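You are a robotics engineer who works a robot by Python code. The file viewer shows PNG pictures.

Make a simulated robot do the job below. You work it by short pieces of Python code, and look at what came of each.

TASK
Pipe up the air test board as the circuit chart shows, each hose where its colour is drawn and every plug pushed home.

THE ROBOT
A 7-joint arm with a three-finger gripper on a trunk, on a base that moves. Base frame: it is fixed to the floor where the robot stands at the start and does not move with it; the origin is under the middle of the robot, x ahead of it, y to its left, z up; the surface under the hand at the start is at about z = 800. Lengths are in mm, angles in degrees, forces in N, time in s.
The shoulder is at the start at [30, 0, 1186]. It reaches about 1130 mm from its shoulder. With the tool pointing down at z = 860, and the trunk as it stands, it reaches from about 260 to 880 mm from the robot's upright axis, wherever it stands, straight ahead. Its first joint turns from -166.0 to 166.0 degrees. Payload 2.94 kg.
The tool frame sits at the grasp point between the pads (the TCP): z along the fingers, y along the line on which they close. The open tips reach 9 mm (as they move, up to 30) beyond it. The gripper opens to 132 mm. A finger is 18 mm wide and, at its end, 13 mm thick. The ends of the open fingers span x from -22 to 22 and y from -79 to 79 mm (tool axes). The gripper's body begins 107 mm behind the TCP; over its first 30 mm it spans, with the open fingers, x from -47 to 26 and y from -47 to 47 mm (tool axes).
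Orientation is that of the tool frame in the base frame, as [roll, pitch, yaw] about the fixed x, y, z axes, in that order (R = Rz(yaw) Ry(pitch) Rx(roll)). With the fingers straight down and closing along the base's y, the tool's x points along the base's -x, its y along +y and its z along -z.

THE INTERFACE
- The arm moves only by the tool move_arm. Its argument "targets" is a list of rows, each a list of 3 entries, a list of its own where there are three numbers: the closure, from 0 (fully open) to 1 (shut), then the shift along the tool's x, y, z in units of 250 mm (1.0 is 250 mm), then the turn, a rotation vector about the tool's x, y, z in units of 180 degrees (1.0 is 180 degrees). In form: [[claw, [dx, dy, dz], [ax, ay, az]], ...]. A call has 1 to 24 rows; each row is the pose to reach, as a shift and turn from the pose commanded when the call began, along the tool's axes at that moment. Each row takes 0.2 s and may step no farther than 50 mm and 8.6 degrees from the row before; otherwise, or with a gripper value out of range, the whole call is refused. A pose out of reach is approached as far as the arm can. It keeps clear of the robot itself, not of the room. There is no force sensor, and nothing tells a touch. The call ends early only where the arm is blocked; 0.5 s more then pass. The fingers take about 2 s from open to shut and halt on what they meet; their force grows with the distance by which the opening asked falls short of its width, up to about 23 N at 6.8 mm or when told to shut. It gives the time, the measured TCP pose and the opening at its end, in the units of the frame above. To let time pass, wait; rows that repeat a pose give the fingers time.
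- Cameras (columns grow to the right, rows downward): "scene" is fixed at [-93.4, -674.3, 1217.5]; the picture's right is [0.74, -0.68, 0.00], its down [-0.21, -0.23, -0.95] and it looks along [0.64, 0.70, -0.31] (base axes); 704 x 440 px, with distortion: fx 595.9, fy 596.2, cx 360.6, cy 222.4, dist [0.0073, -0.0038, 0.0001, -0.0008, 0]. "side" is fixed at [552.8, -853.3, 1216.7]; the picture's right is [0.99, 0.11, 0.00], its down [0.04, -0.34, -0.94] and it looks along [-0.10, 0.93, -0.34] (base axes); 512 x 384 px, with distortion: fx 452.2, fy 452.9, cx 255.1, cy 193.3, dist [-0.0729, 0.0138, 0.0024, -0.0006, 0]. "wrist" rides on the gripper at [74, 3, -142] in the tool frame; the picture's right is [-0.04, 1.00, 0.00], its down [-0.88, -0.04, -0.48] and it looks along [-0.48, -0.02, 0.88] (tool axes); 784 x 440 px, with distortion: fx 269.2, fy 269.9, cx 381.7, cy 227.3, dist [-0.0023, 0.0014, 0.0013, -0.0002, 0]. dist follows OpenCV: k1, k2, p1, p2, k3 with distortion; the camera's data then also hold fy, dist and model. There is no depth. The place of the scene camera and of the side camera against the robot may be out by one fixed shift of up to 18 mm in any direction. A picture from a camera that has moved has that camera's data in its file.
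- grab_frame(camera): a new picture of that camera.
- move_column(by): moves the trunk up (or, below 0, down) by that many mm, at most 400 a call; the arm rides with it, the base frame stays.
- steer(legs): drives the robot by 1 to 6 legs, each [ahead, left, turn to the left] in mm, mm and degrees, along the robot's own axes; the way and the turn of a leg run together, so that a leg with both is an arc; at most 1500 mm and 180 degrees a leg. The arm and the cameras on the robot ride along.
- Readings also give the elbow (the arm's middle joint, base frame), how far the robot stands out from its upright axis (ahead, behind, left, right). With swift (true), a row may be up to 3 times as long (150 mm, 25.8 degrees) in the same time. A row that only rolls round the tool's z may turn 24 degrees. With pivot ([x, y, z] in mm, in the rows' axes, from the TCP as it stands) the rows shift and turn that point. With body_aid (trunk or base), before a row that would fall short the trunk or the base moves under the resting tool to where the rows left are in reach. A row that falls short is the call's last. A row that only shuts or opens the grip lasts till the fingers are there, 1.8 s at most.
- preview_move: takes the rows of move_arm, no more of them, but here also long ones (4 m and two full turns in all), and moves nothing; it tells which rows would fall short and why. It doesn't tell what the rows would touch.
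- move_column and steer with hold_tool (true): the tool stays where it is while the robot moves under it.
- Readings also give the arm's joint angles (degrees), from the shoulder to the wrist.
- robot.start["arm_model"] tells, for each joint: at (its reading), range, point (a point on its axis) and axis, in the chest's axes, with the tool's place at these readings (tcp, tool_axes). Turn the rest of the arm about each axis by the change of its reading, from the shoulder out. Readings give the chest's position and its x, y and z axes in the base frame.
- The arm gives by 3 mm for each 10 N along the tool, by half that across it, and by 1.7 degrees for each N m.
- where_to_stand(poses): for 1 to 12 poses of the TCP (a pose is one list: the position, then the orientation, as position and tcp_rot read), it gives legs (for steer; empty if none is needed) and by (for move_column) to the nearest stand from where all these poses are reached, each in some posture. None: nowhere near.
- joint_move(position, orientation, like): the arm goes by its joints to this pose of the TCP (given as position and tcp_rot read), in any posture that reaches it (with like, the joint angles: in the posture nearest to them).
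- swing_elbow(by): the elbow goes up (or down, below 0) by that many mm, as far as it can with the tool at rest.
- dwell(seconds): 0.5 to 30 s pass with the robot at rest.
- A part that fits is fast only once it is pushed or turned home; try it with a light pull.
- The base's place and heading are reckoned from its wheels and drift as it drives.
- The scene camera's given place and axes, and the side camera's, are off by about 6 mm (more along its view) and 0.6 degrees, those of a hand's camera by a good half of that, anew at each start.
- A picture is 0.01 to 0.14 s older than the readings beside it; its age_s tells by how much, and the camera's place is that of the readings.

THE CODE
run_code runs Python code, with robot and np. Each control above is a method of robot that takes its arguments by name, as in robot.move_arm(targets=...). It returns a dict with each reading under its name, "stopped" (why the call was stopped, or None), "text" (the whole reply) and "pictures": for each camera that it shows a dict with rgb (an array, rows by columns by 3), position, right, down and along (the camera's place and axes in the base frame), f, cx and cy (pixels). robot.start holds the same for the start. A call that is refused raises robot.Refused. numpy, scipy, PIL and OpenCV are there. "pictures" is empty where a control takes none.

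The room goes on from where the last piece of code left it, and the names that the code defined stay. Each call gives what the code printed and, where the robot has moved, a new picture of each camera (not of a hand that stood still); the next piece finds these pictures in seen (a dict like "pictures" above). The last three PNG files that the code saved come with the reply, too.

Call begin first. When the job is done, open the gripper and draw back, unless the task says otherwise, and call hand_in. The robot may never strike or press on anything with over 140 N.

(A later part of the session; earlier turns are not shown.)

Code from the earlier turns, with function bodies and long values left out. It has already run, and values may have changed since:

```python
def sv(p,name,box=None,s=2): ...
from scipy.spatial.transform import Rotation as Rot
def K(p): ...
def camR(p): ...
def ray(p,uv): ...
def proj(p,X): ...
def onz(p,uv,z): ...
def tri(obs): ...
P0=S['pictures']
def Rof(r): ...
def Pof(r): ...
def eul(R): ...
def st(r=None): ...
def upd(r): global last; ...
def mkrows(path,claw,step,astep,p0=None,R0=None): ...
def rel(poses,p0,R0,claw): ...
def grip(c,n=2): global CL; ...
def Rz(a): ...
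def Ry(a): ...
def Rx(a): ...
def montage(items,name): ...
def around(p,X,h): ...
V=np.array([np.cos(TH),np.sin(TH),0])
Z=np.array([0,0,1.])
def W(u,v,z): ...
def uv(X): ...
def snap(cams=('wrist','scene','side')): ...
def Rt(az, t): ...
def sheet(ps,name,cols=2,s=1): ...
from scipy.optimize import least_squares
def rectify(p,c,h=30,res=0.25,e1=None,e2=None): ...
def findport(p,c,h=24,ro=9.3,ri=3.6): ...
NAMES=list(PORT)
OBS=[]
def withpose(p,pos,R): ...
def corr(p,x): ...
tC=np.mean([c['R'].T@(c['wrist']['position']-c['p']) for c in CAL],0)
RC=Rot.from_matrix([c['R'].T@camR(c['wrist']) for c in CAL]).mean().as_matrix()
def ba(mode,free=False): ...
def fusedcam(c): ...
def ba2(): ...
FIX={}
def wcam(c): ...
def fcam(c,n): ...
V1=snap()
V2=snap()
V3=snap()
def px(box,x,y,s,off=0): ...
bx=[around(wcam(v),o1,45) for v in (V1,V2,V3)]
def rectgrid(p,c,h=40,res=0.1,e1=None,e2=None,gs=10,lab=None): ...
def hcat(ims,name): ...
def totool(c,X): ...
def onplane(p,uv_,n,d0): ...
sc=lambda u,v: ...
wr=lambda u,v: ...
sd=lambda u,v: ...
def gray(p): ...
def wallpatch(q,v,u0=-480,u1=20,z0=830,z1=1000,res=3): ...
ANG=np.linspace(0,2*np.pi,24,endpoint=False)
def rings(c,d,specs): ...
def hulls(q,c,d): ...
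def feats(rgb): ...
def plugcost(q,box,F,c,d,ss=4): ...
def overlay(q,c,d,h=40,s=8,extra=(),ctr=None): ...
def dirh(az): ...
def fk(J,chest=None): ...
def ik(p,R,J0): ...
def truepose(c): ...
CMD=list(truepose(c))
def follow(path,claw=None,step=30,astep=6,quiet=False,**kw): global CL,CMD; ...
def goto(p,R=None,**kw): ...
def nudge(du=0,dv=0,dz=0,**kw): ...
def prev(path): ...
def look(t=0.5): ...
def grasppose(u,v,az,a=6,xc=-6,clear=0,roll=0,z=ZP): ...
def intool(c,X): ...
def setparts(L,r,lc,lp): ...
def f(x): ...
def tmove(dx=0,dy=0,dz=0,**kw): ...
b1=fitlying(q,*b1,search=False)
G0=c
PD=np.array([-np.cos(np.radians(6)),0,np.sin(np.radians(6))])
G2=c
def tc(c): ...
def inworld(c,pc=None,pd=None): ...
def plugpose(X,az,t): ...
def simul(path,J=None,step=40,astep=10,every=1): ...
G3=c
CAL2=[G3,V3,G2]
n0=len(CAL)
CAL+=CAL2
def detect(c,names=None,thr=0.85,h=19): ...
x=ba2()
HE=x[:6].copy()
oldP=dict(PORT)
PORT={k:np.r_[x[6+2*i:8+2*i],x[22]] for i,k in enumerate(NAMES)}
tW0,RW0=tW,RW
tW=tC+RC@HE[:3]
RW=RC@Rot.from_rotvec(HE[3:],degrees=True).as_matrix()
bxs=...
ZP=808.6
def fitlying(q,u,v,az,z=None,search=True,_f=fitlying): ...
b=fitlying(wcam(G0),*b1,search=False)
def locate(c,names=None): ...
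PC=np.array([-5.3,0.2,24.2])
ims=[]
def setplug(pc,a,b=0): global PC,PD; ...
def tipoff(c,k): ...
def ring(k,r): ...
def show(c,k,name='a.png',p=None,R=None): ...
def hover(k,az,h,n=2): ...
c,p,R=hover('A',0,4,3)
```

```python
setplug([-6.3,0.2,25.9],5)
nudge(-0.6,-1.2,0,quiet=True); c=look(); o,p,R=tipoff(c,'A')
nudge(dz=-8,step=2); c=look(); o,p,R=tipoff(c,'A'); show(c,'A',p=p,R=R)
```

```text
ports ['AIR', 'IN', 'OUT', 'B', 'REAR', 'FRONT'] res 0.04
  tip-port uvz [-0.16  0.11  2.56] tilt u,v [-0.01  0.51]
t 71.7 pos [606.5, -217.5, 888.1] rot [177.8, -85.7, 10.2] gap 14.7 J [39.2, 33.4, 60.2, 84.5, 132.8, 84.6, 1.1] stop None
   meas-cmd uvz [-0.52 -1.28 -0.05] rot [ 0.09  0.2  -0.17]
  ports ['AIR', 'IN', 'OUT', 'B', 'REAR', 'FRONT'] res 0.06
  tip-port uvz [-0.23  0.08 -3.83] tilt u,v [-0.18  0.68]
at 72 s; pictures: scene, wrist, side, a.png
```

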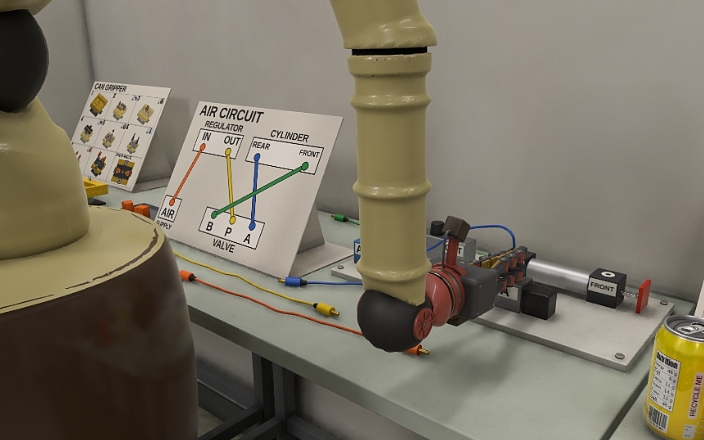

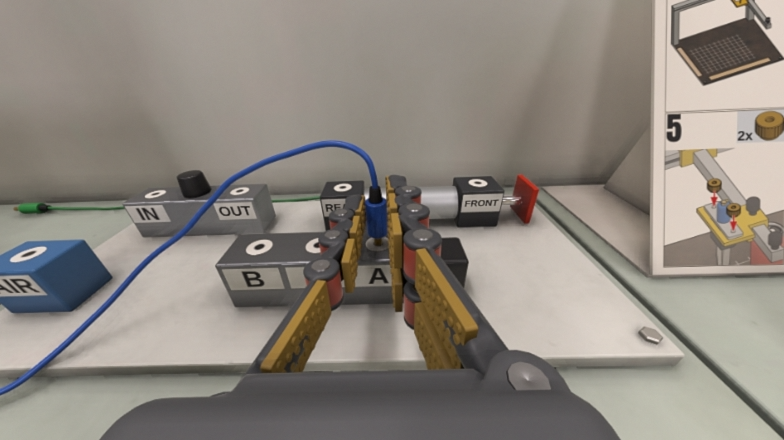

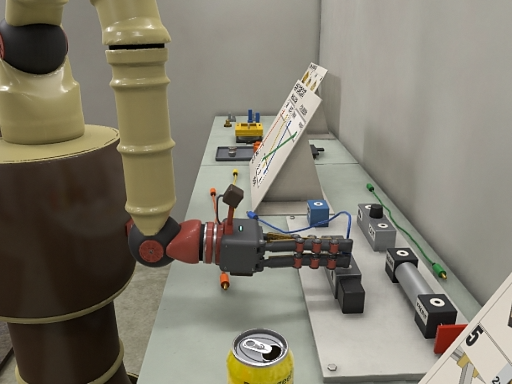

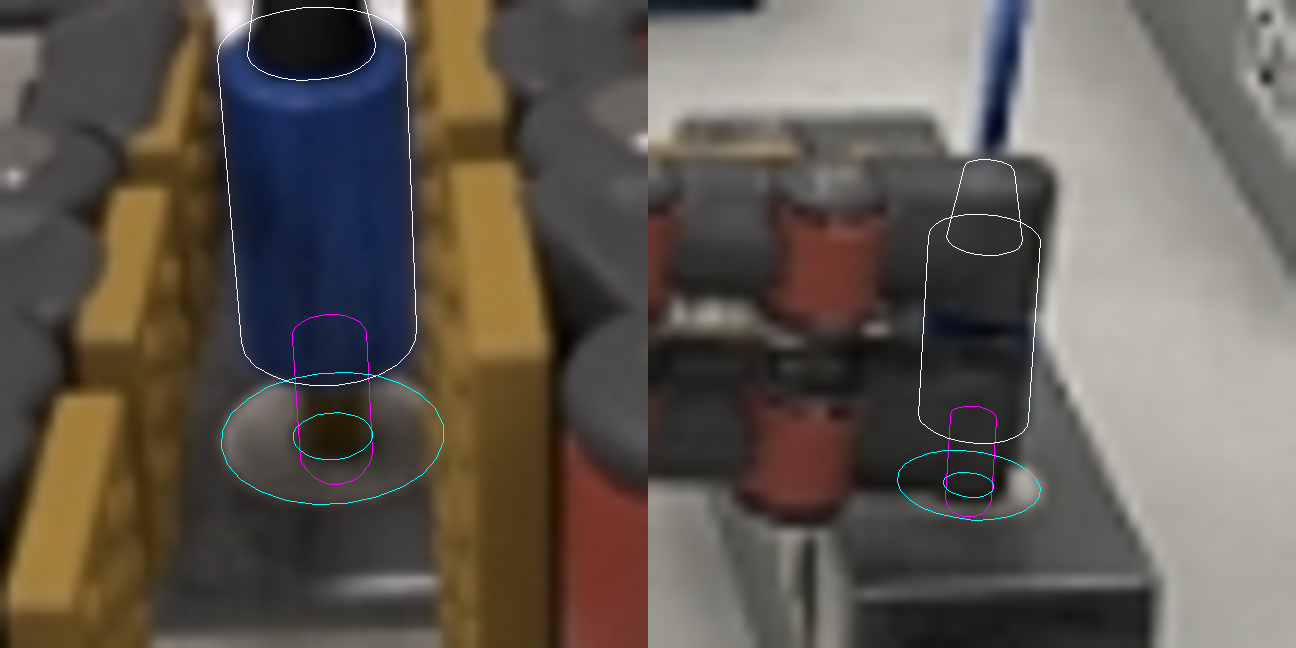

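```python
ims=[]
def wz(c,p,R,k): return overlay(c.get('q',wcam(c)),p+R@PC,R@PD,h=30,s=8,extra=[ring(k,9.3)],ctr=p+R@(PC+5*PD))
for i in range(4):
    nudge(dz=-3,step=1.5,quiet=True); c=look(); o,p,R=tipoff(c,'A'); print('   lag',uv(p-CMD[0]),c['gap']); ims.append(wz(c,p,R,'A'))
hcat(ims,'a.png')
```

```text
ports ['AIR', 'IN', 'OUT', 'B', 'REAR', 'FRONT'] res 0.14
  tip-port uvz [-0.17  0.14 -6.17] tilt u,v [-0.22  0.58]
   lag [ 0.21 -0.93  0.07] 14.7
  ports ['AIR', 'IN', 'OUT', 'B', 'REAR', 'FRONT'] res 0.05
  tip-port uvz [-0.28  0.14 -7.97] tilt u,v [-0.12  1.  ]
   lag [-0.04 -1.18  1.08] 14.7
  ports ['AIR', 'IN', 'OUT', 'B', 'REAR', 'FRONT'] res 0.03
  tip-port uvz [-0.27  0.06 -9.25] tilt u,v [-0.09  1.27]
   lag [-0.09 -1.42  2.68] 14.7
  ports ['AIR', 'IN', 'OUT', 'B', 'REAR', 'FRONT'] res 0.07
  tip-port uvz [ -0.34   0.22 -11.6 ] tilt u,v [-0.22  1.3 ]
   lag [-0.06 -1.29  3.32] 14.7
at 77 s; pictures: scene, wrist, side, a.png
```

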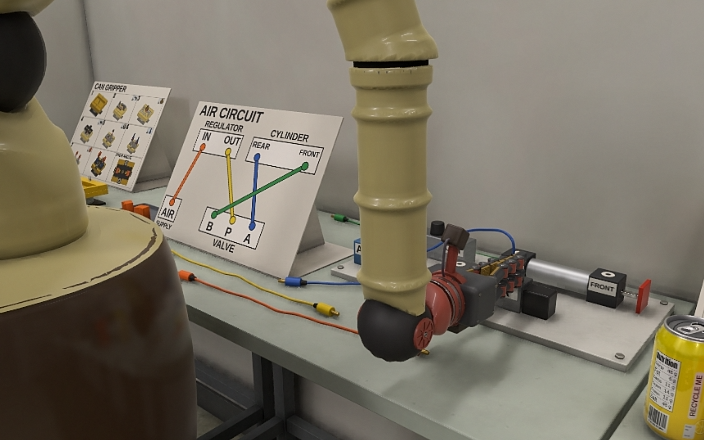

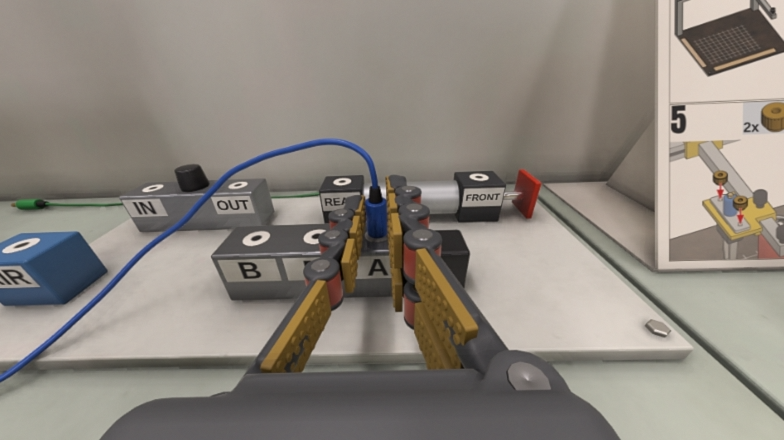

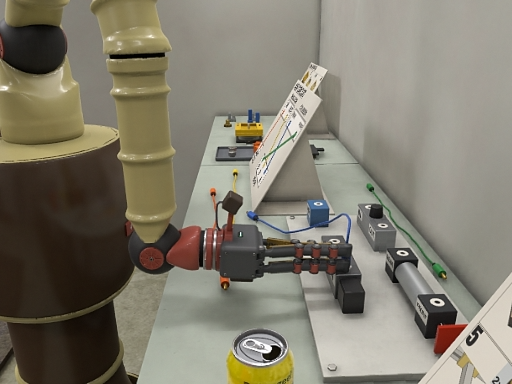

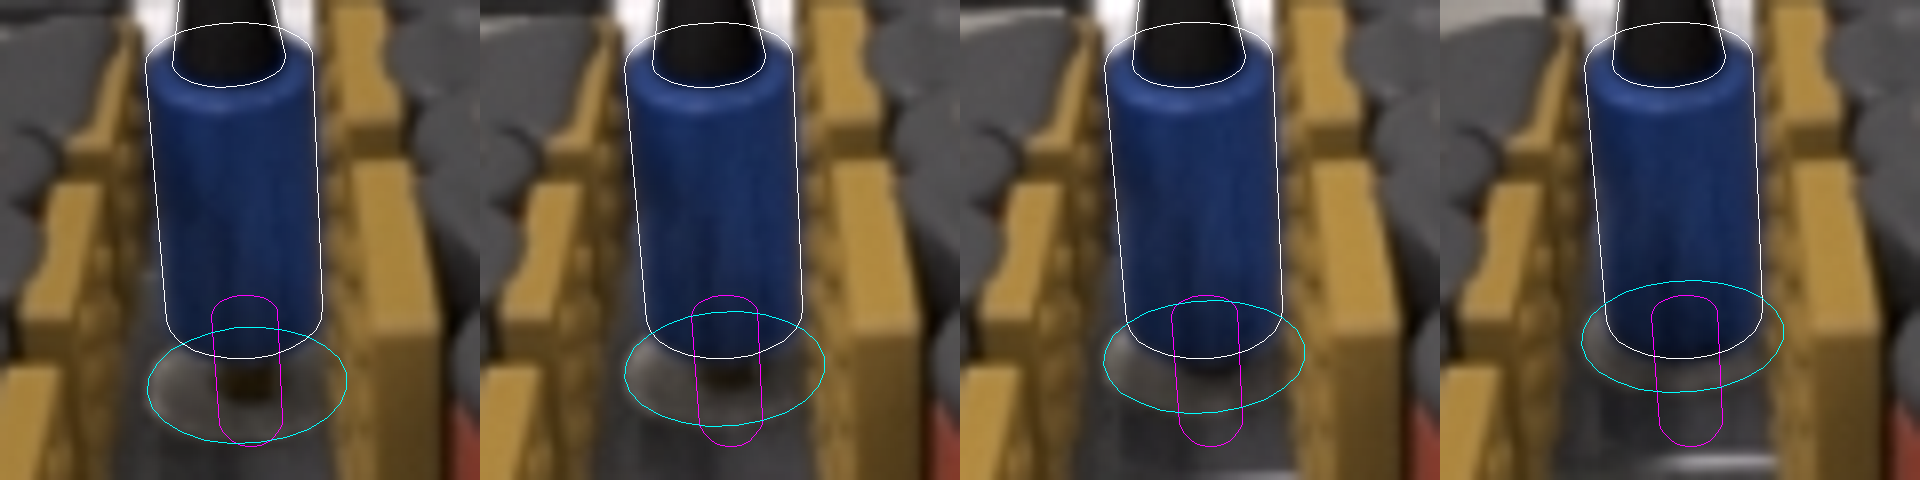

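```python
ims=[]
for i in range(3):
    nudge(dz=-2.5,step=1.5,quiet=True); c=look(); o,p,R=tipoff(c,'A'); print('   lag',uv(p-CMD[0]),c['gap']); ims.append(wz(c,p,R,'A'))
ims.append(overlay(fcam(c,'side'),p+R@PC,R@PD,h=24,s=10,extra=[ring('A',9.3)]))
hcat(ims,'a.png')
```

```text
ports ['AIR', 'IN', 'OUT', 'B', 'REAR', 'FRONT'] res 0.07
  tip-port uvz [ -0.35   0.18 -11.64] tilt u,v [-0.25  1.61]
   lag [-0.1  -1.51  5.64] 14.7
  ports ['AIR', 'IN', 'OUT', 'B', 'REAR', 'FRONT'] res 0.1
  tip-port uvz [ -0.41   0.26 -11.72] tilt u,v [-0.36  1.97]
   lag [-0.11 -1.64  7.9 ] 14.7
  ports ['AIR', 'IN', 'OUT', 'B', 'REAR', 'FRONT'] res 0.09
  tip-port uvz [ -0.4    0.35 -11.83] tilt u,v [-0.56  2.44]
   lag [ 0.01 -1.84 10.06] 14.7
at 80 s; pictures: scene, wrist, side, a.png
```

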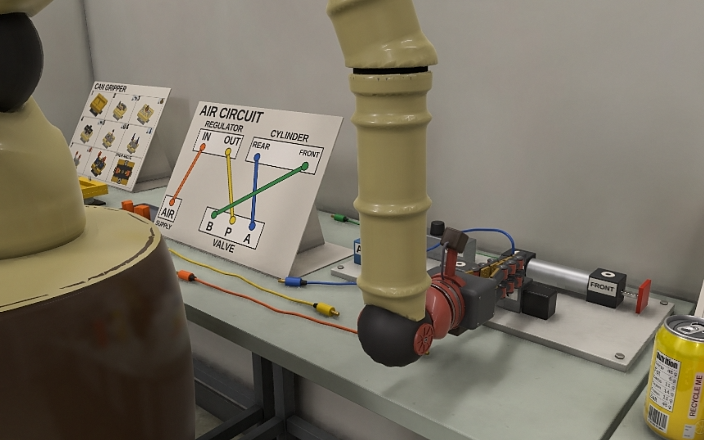

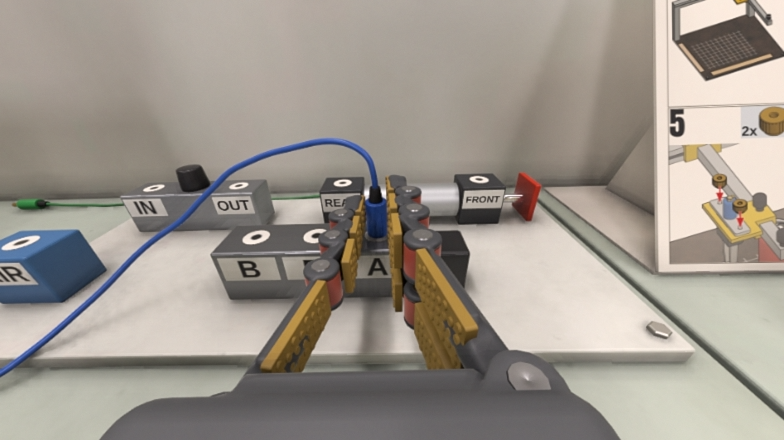

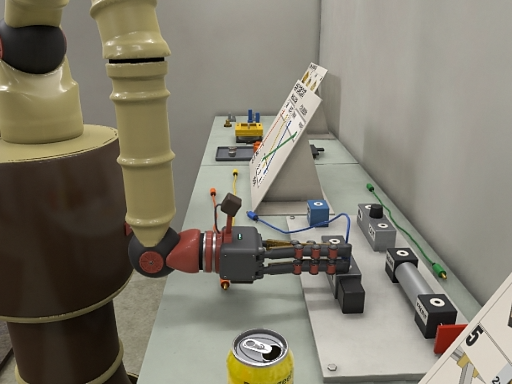

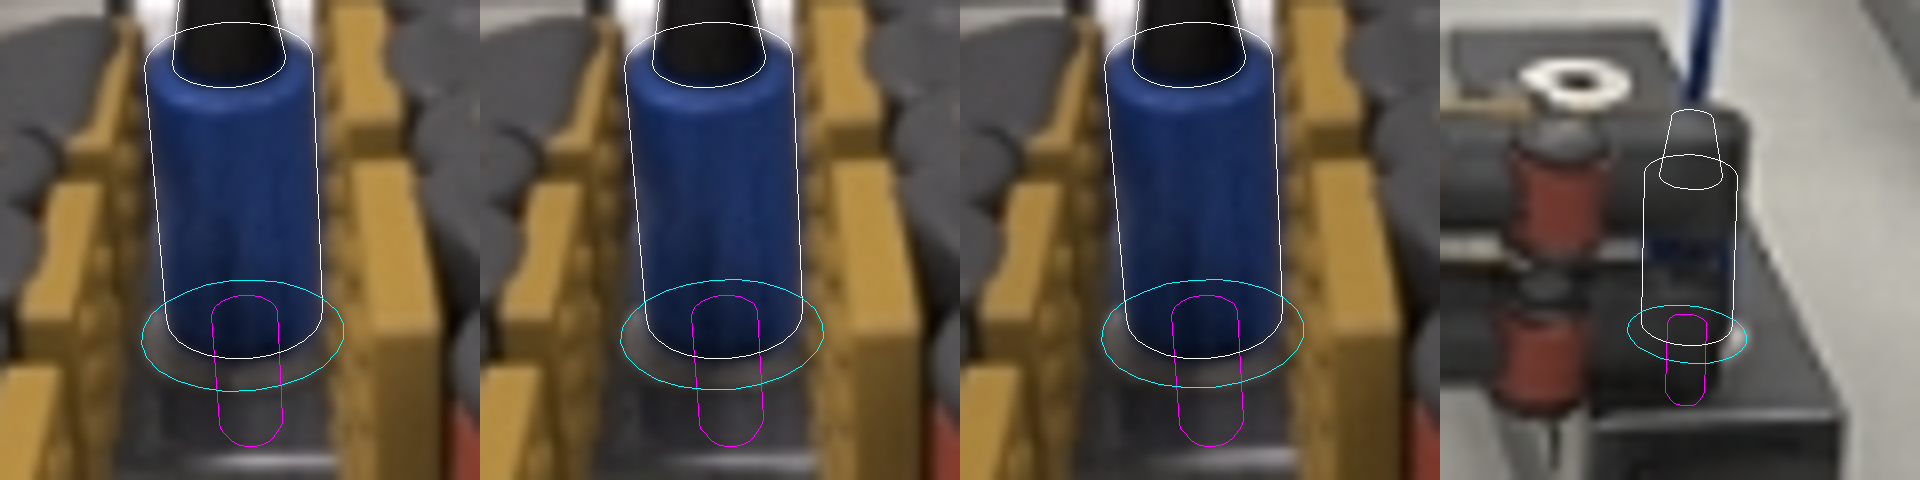

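```python
nudge(dz=9,step=2,quiet=True); c=look(); o,p,R=tipoff(c,'A'); print('   lag',uv(p-CMD[0]),c['gap'])
grip(0.80,3)
nudge(dz=4,dv=0.5,step=2,quiet=True); c=look(); o,p,R=tipoff(c,'A'); print('   lag',uv(p-CMD[0]),c['gap'])
def seated(c,k,depth=13.9,h=30,s=10,cam='wrist'):
    q=c.get('q',wcam(c)) if cam=='wrist' else fcam(c,cam)
    return overlay(q,PORT[k]+[0,0,26.8-depth],-Z,h=h,s=s,extra=[ring(k,9.3)])
hcat([seated(c,'A'),seated(c,'A',11.7),seated(c,'A',cam='side')],'a.png')
```

```text
ports ['AIR', 'IN', 'OUT', 'B', 'REAR', 'FRONT'] res 0.12
  tip-port uvz [ -0.37   0.15 -11.75] tilt u,v [-0.39  1.12]
   lag [ 0.06 -1.24  1.75] 14.7
t 83.0 pos [608.0, -217.0, 879.4] rot [176.3, -86.5, 11.7] gap 25.8 J [39.3, 35.2, 60.3, 82.9, 132.7, 85.6, 0.8] stop None
  ports ['AIR', 'IN', 'OUT', 'B', 'REAR', 'FRONT'] res 0.08
  tip-port uvz [  1.03   0.41 -11.5 ] tilt u,v [0.06 0.77]
   lag [ 1.16 -1.27 -1.84] 25.8
at 84 s; pictures: scene, wrist, side, a.png
```

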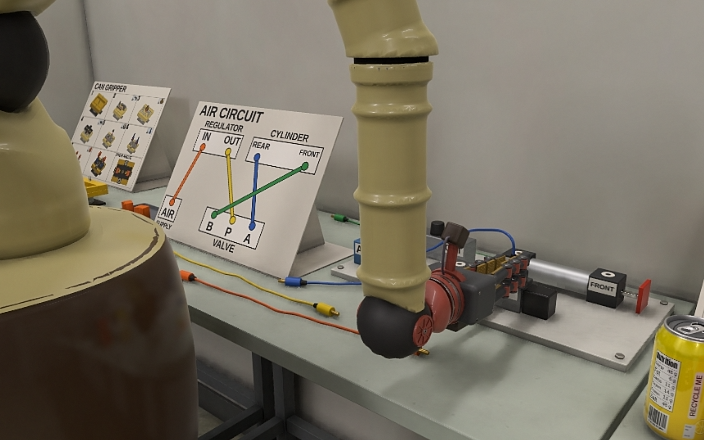

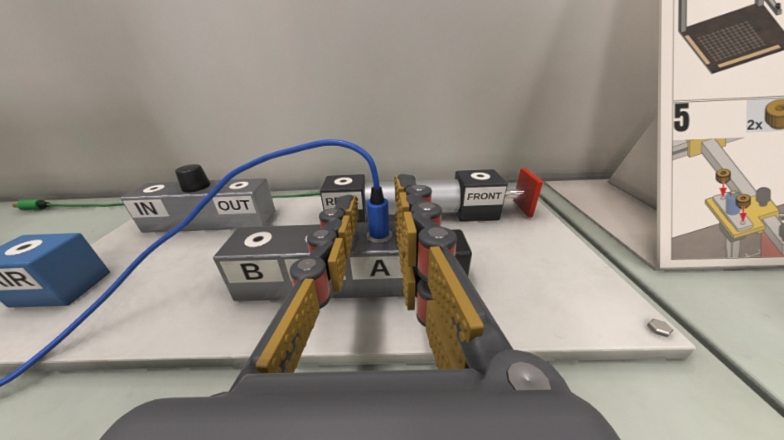

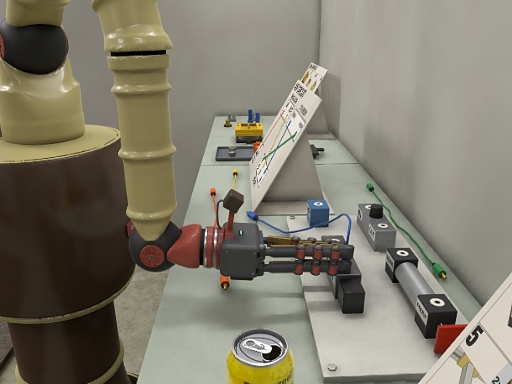

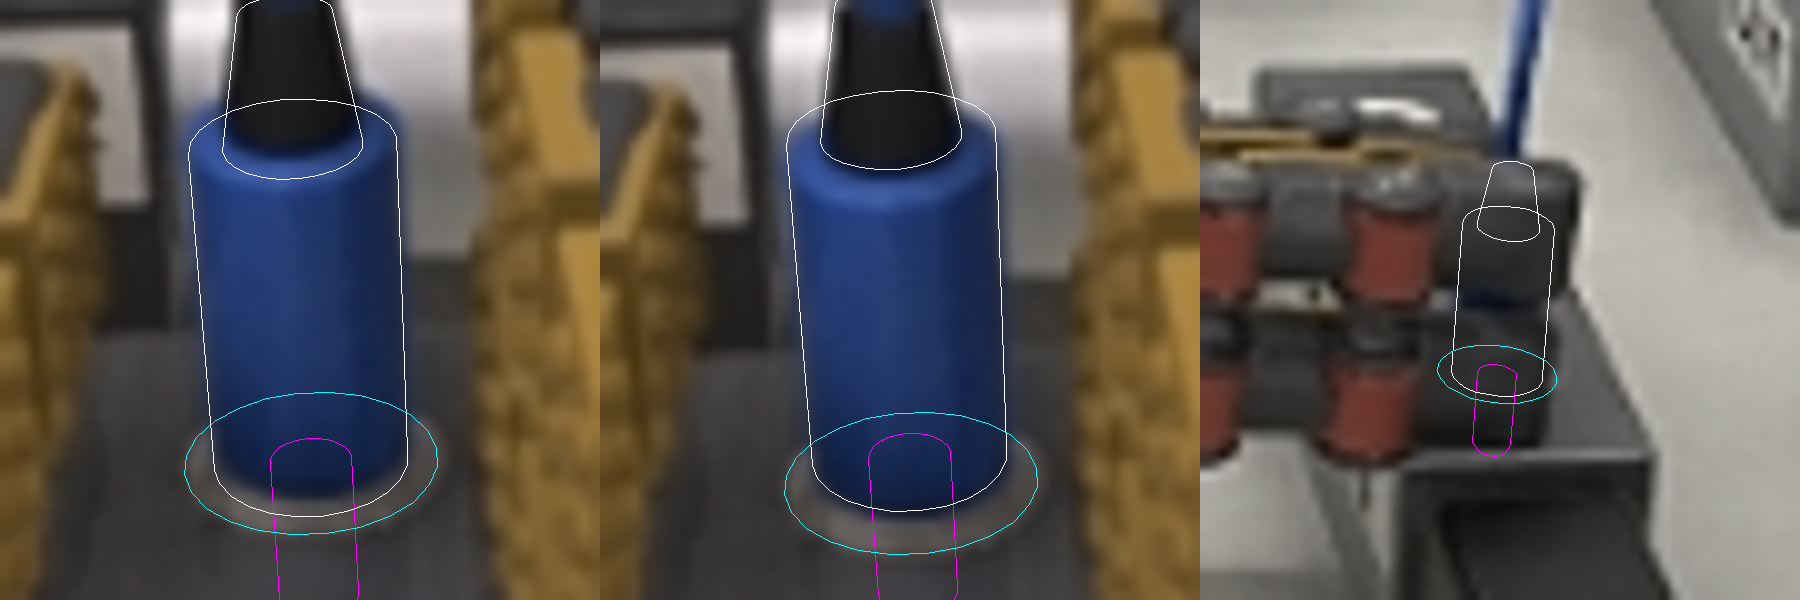

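```python
nudge(du=-1,dz=4.5,dv=3,step=2,quiet=True); c=look(); o,p,R=tipoff(c,'A'); print('   lag',uv(p-CMD[0]),c['gap'])
grip(0.86,2); grip(1.0,4)
c=look(); o,p,R=tipoff(c,'A'); print('   lag',uv(p-CMD[0]),c['gap']); ims=[seated(c,'A',s=8)]
for dz in (-5,-4,-3,-3):
    nudge(dz=dz,step=1.5,quiet=True); c=look(); o,p,R=tipoff(c,'A'); print('   lag',uv(p-CMD[0]),c['gap']); ims.append(seated(c,'A',s=8))
hcat(ims[:1]+ims[2:],'a.png')
```

```text
ports ['AIR', 'IN', 'OUT', 'B', 'REAR', 'FRONT'] res 0.06
  tip-port uvz [-0.79  3.16 -6.62] tilt u,v [0.05 0.71]
   lag [ 0.36 -1.49 -1.43] 25.8
t 86.8 pos [609.7, -216.3, 885.5] rot [-178.4, -85.7, 6.4] gap 18.0 J [39.0, 33.9, 60.0, 84.0, 132.9, 84.5, 1.5] stop None
t 88.4 pos [610.0, -216.5, 885.6] rot [-178.2, -85.6, 6.1] gap 14.8 J [39.0, 33.9, 60.0, 84.1, 133.0, 84.5, 1.5] stop None
  ports ['AIR', 'IN', 'OUT', 'B', 'REAR', 'FRONT'] res 0.04
  tip-port uvz [-0.43  3.04 -6.41] tilt u,v [0.14 0.62]
   lag [ 0.67 -1.55 -1.18] 14.8
  ports ['AIR', 'IN', 'OUT', 'B', 'REAR', 'FRONT'] res 0.05
  tip-port uvz [-0.78  3.48 -6.91] tilt u,v [-0.12  0.96]
   lag [ 0.4  -1.32  3.16] 14.8
  ports ['AIR', 'IN', 'OUT', 'B', 'REAR', 'FRONT'] res 0.13
  tip-port uvz [-1.03  4.14 -8.49] tilt u,v [-0.3   1.47]
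   lag [ 0.24 -0.96  5.36] 14.8
  ports ['AIR', 'IN', 'OUT', 'B', 'REAR', 'FRONT'] res 0.37
  tip-port uvz [-1.05  4.58 -9.14] tilt u,v [-0.33  2.01]
   lag [ 0.18 -0.85  7.46] 14.8
  ports ['IN', 'OUT', 'B', 'REAR', 'FRONT'] res 0.02
  tip-port uvz [ -0.78   5.19 -11.69] tilt u,v [-0.39  2.14]
   lag [ 0.48 -0.33  7.84] 14.8
at 94 s; pictures: scene, wrist, side, a.png
```

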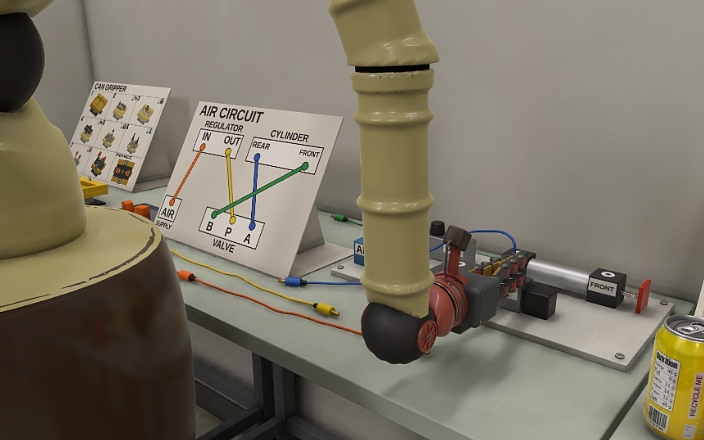

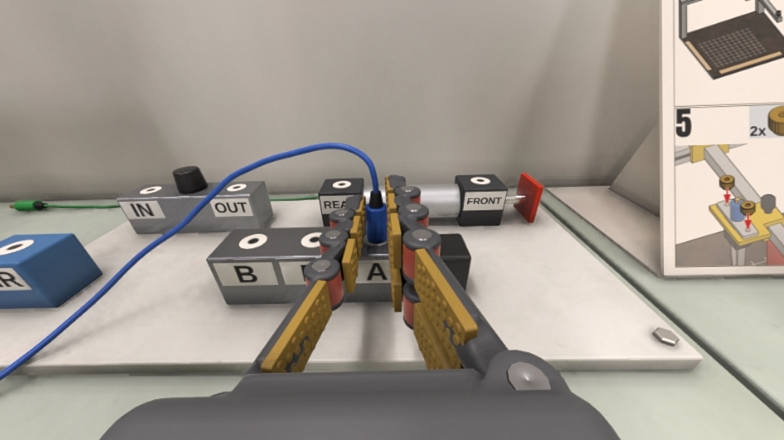

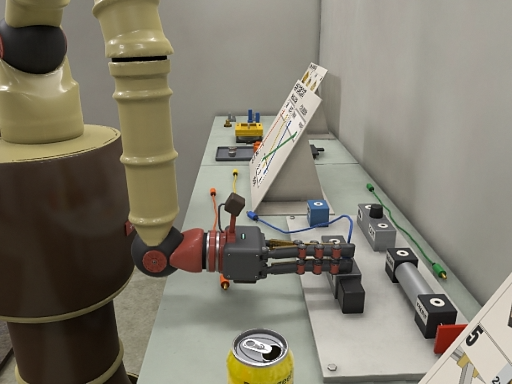

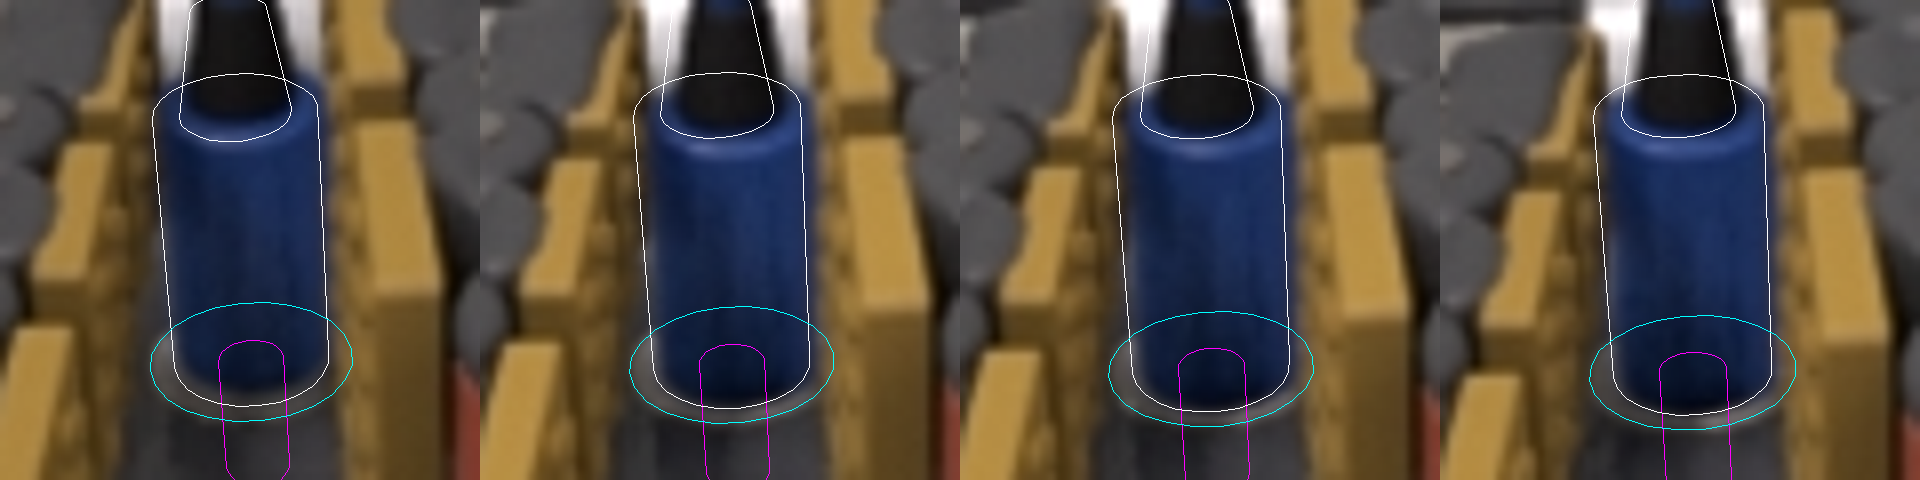

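```python
ims=[]
for dz in (7.5,1.5,1.2,1.0):
    nudge(dz=dz,step=1.5,quiet=True); c=look(); o,p,R=tipoff(c,'A'); print('   lag',uv(p-CMD[0]),c['gap']); ims.append(seated(c,'A',s=8))
hcat(ims,'a.png')
```

```text
ports ['IN', 'OUT', 'B', 'REAR', 'FRONT'] res 0.04
  tip-port uvz [ -0.83   4.95 -11.57] tilt u,v [-0.21  1.06]
   lag [0.37 0.09 0.96] 14.8
  ports ['IN', 'OUT', 'B', 'REAR', 'FRONT'] res 0.1
  tip-port uvz [ -0.75   5.   -11.67] tilt u,v [-0.19  0.94]
   lag [ 0.46  0.21 -0.59] 14.8
  ports ['IN', 'OUT', 'B', 'REAR', 'FRONT'] res 0.07
  tip-port uvz [ -0.76   4.93 -11.62] tilt u,v [-0.18  0.77]
   lag [ 0.46  0.24 -1.66] 14.8
  ports ['IN', 'OUT', 'B', 'REAR', 'FRONT'] res 0.05
  tip-port uvz [ -0.73   4.88 -11.61] tilt u,v [-0.09  0.68]
   lag [ 0.41  0.25 -2.61] 14.8
at 99 s; pictures: scene, wrist, side, a.png
```

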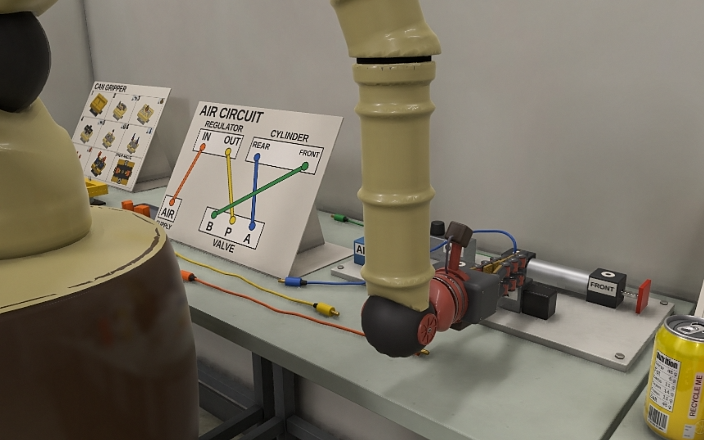

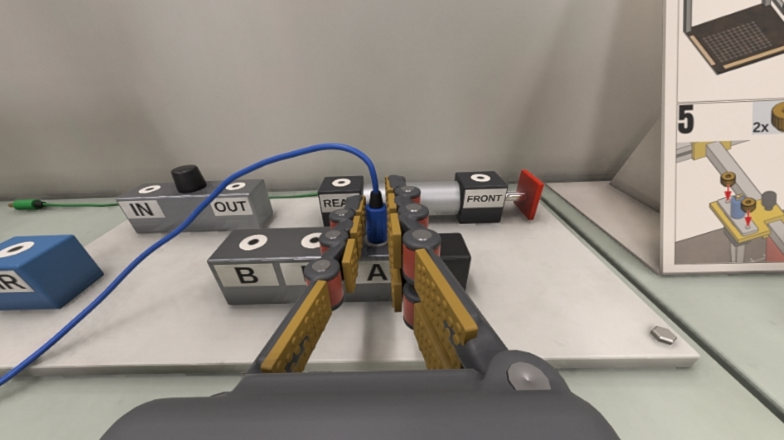

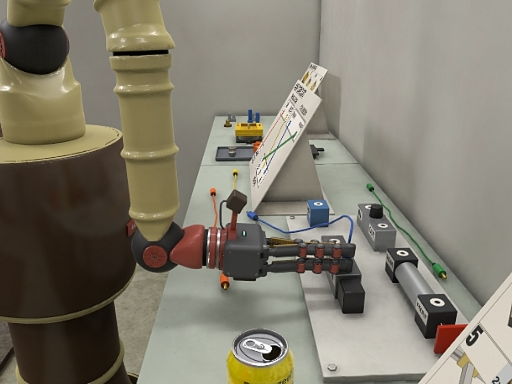

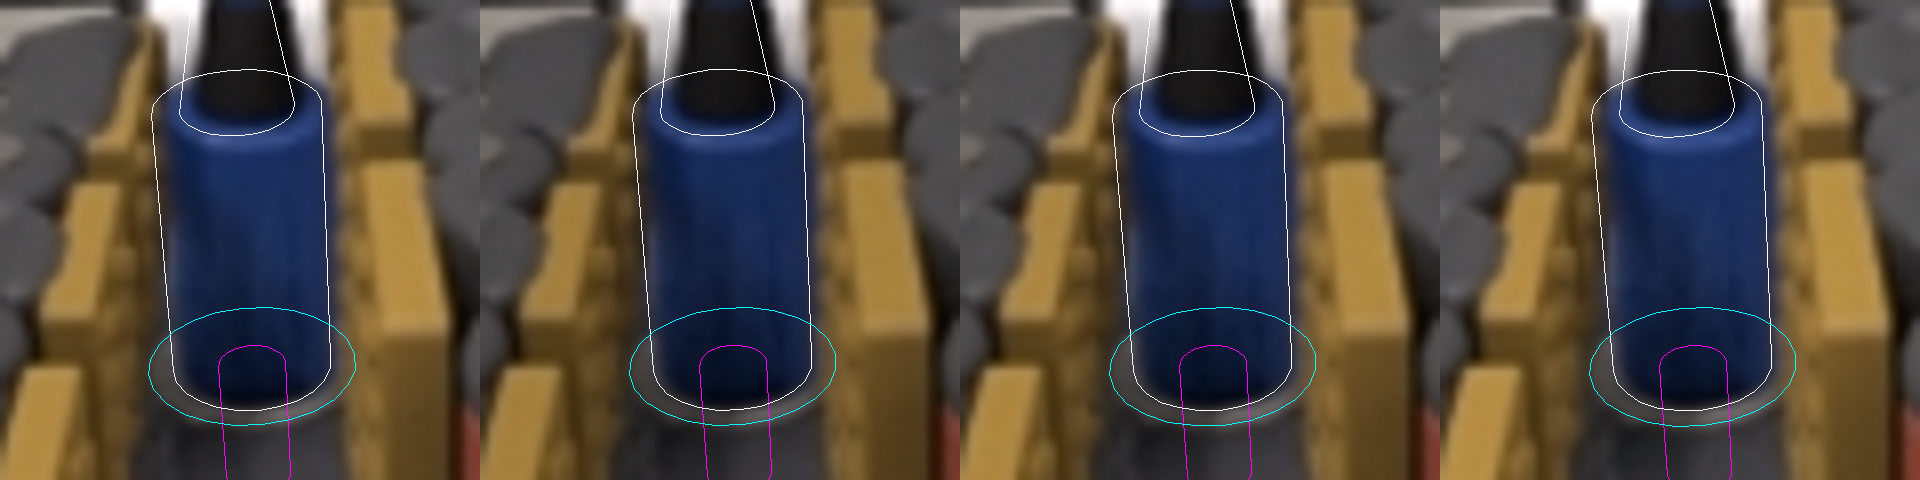

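```python
nudge(dz=-2.5,step=1.5,quiet=True); grip(0.78,3)
nudge(dv=-10,dz=4,step=4,quiet=True); nudge(dv=-30,dz=4,step=10)
c=look(); p,R=locate(c)
hcat([seated(c,'A',s=10),seated(c,'A',cam='side',h=25,s=12),seated(c,'A',cam='scene',h=25,s=12)],'a.png')
```

```text
t 100.7 pos [610.7, -218.1, 880.6] rot [179.2, -86.1, 8.9] gap 29.7 J [39.0, 35.1, 60.0, 82.9, 132.9, 85.0, 1.3] stop None
t 102.8 pos [571.1, -222.8, 886.7] rot [-179.3, -85.7, 7.1] gap 29.7 J [43.2, 32.2, 61.7, 86.8, 129.1, 86.3, -0.6] stop None
   meas-cmd uvz [ 0.09 -0.57 -1.15] rot [-0.1   0.2   0.06]
  ports ['AIR', 'IN', 'B', 'REAR', 'FRONT'] res 0.04
at 103 s; pictures: scene, wrist, side, a.png
```

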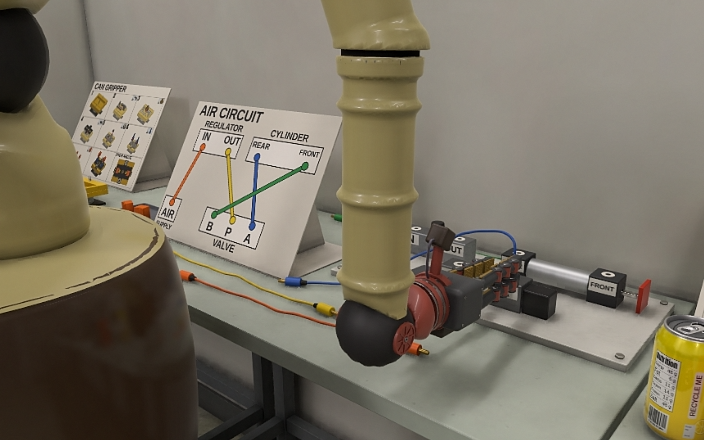

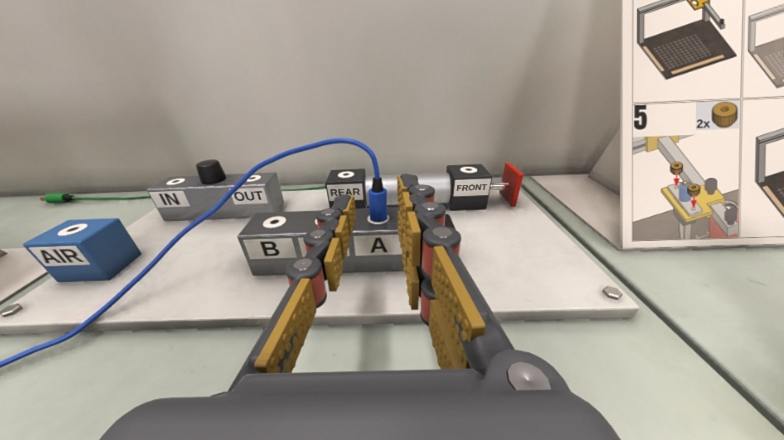

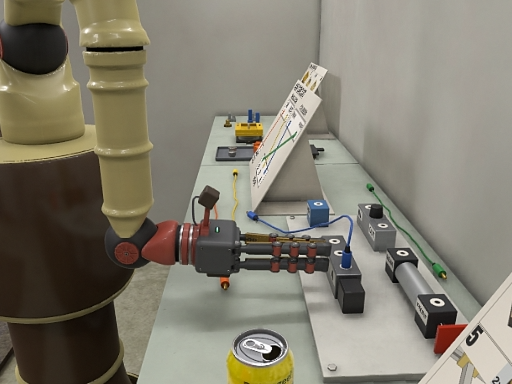

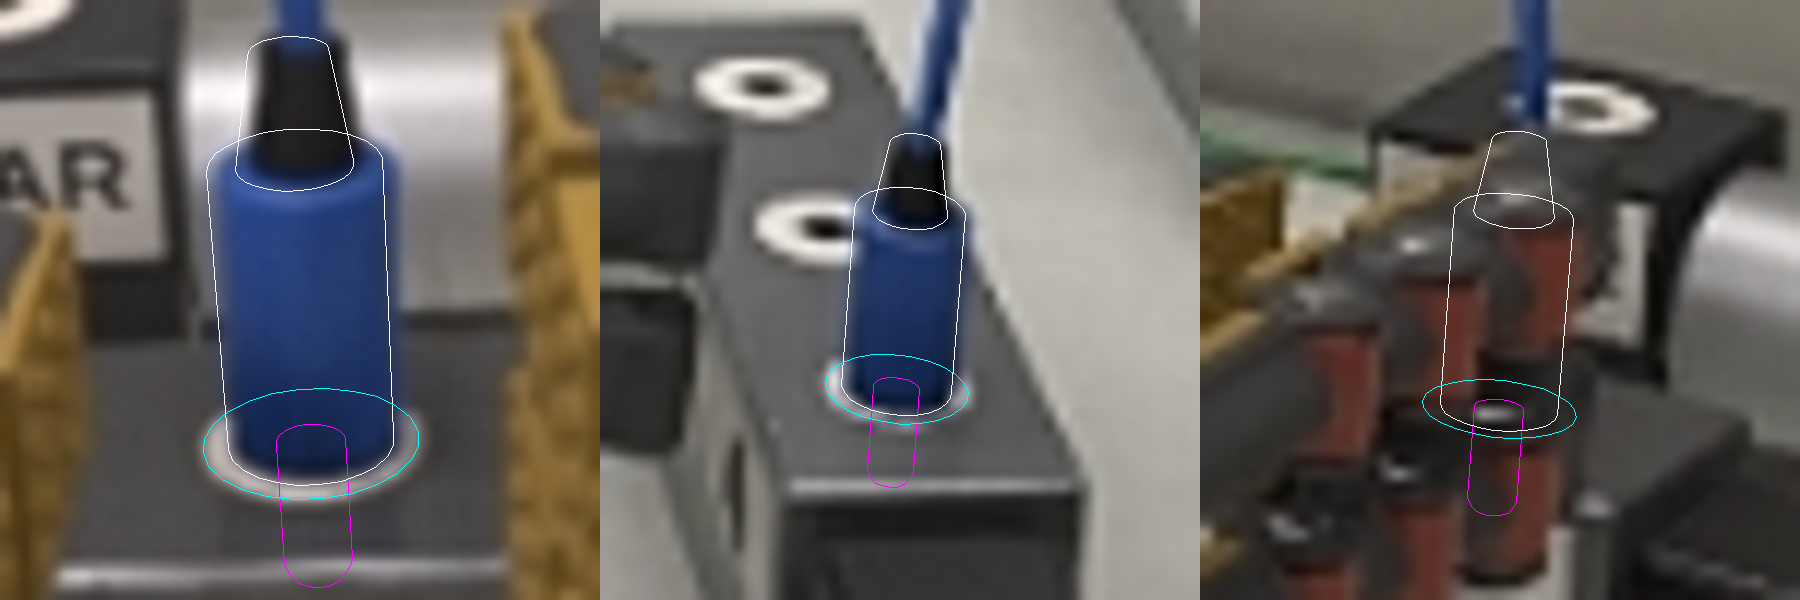

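```python
nudge(dv=-15,dz=15,step=10,quiet=True)
def P_(u,v,z,az,t): return plugpose(W(u,v,z),az,t)
follow([P_(-298,530,985,0,85),P_(-280,540,990,35,60),P_(-280,560,1000,70,30),P_(-260,620,1000,90,-4)],step=40,astep=7,quiet=True)
p,R=grasppose(-235,780.5,90,a=4,roll=0); print(R[:,2]@V)
p,R=grasppose(-235,780.5,90,a=4,roll=10); print(R[:,2]@V)
if R[:,2]@V<0: p,R=grasppose(-235,780.5,90,a=4,roll=-10)
print(uv(p),R[:,2]@V,R[:,1]@V)
follow([(p-R[:,2]*190,R),(p-R[:,2]*90,R)],claw=0.82,step=25,astep=5)
c=look(); locate(c); q=c['q']; g1=fitlying(q,-235,780.5,90); print(g1)
hcat([rectgrid(q,W(-235,780,ZP),60,0.15,lab=1),rectgrid(q,W(-235,780,801.6),60,0.15,lab=1)],'a.png')
```

```text
-3.3257448385142034e-18
0.1732251794336606
[-227.3   776.32  830.5 ] 0.1732251794336606 0.9848077530122079
t 113.2 pos [783.9, -114.2, 917.2] rot [169.8, 4.0, 97.2] gap 23.4 J [8.2, 39.7, 24.9, 65.5, -1.6, 38.6, 75.3] stop None
   meas-cmd uvz [ 0.17  0.03 -1.71] rot [-0.18 -0.06 -0.01]
  ports ['B', 'FRONT'] res 0.05
[-234.36  781.73   89.95]
at 114 s; pictures: scene, wrist, side, a.png
```

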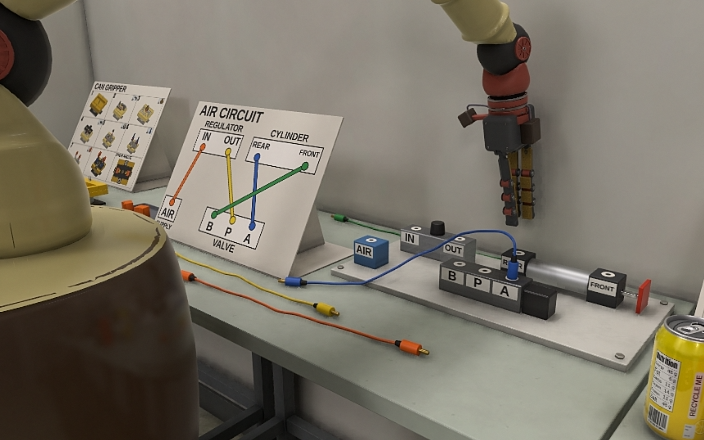

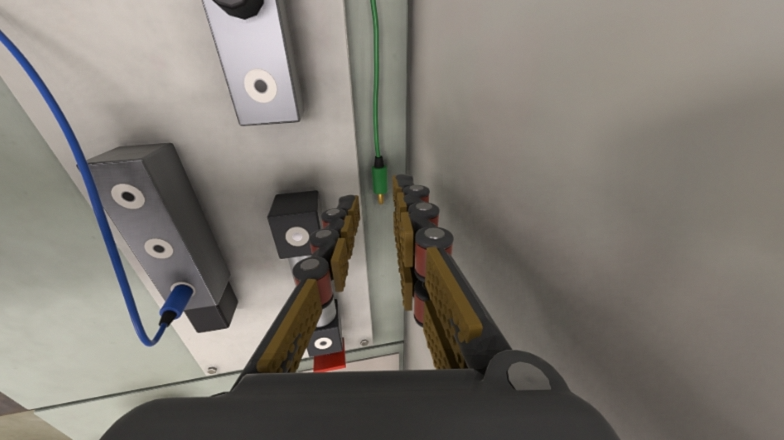

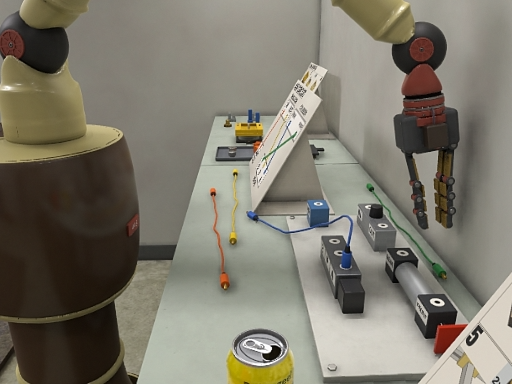

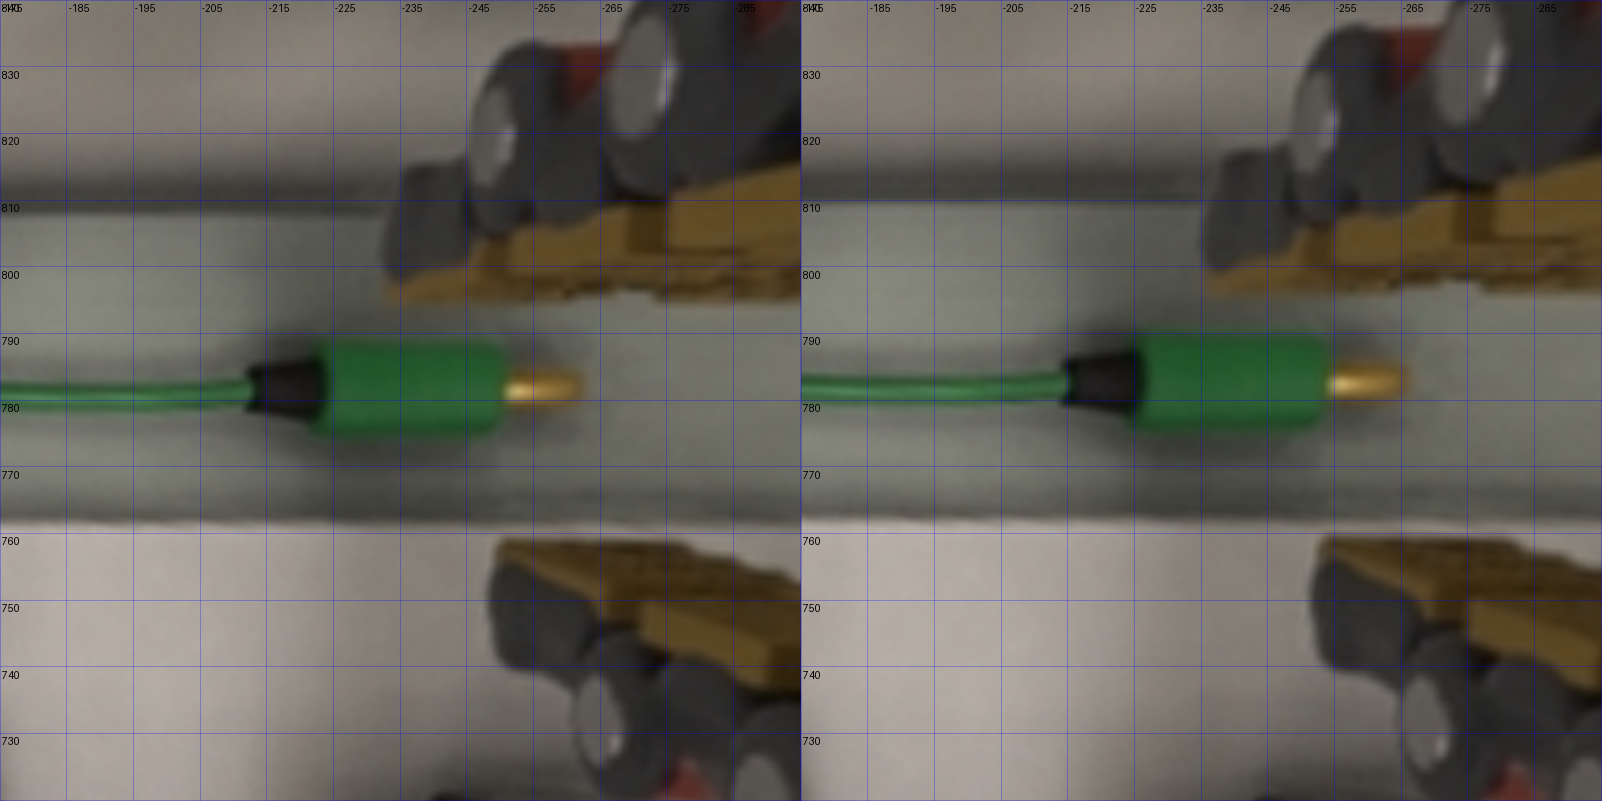

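```python
tcam=withpose(c['wrist'],tW,RW)
print('finger',onplane(tcam,px((270,130),474,186,4),[1,0,0],22),'thumb',onplane(tcam,px((270,130),373,263,4),[1,0,0],9))
_,R=grasppose(*g1,a=2,roll=11)
def atplug(X,R,pc): return np.array(X)-R@np.array(pc,float)
pG=atplug(W(g1[0],g1[1],ZP),R,[-6,0,26.5])
follow([(pG+W(0,-3,45),R),(pG+W(0,0,14),R)],claw=0.86,step=10,astep=3)
c=look(); p,Rr=locate(c); q=c.get('q',wcam(c)); g1=fitlying(q,*g1,search=False); print(g1,Rr.T@(W(g1[0],g1[1],ZP)-p),uv(p-CMD[0]))
hcat([overlay(q,W(g1[0],g1[1],ZP),-dirh(g1[2]),h=55,s=6),overlay(fcam(c,'side'),W(g1[0],g1[1],ZP),-dirh(g1[2]),h=33,s=10)],'a.png')
```

```text
finger [22.    9.51 27.32] thumb [ 9.   -8.11 27.96]
t 116.1 pos [799.7, -118.3, 847.4] rot [169.0, 2.2, 97.6] gap 18.5 J [9.2, 47.5, 25.2, 60.6, 2.0, 35.2, 71.4] stop None
   meas-cmd uvz [ 0.34 -0.87 -0.99] rot [ 0.   -0.21 -0.17]
  ports ['REAR'] res 0.01
[-234.68  781.58   89.66] [-5.39 -1.29 38.74] [-0.32 -1.22 -1.76]
at 117 s; pictures: scene, wrist, side, a.png
```

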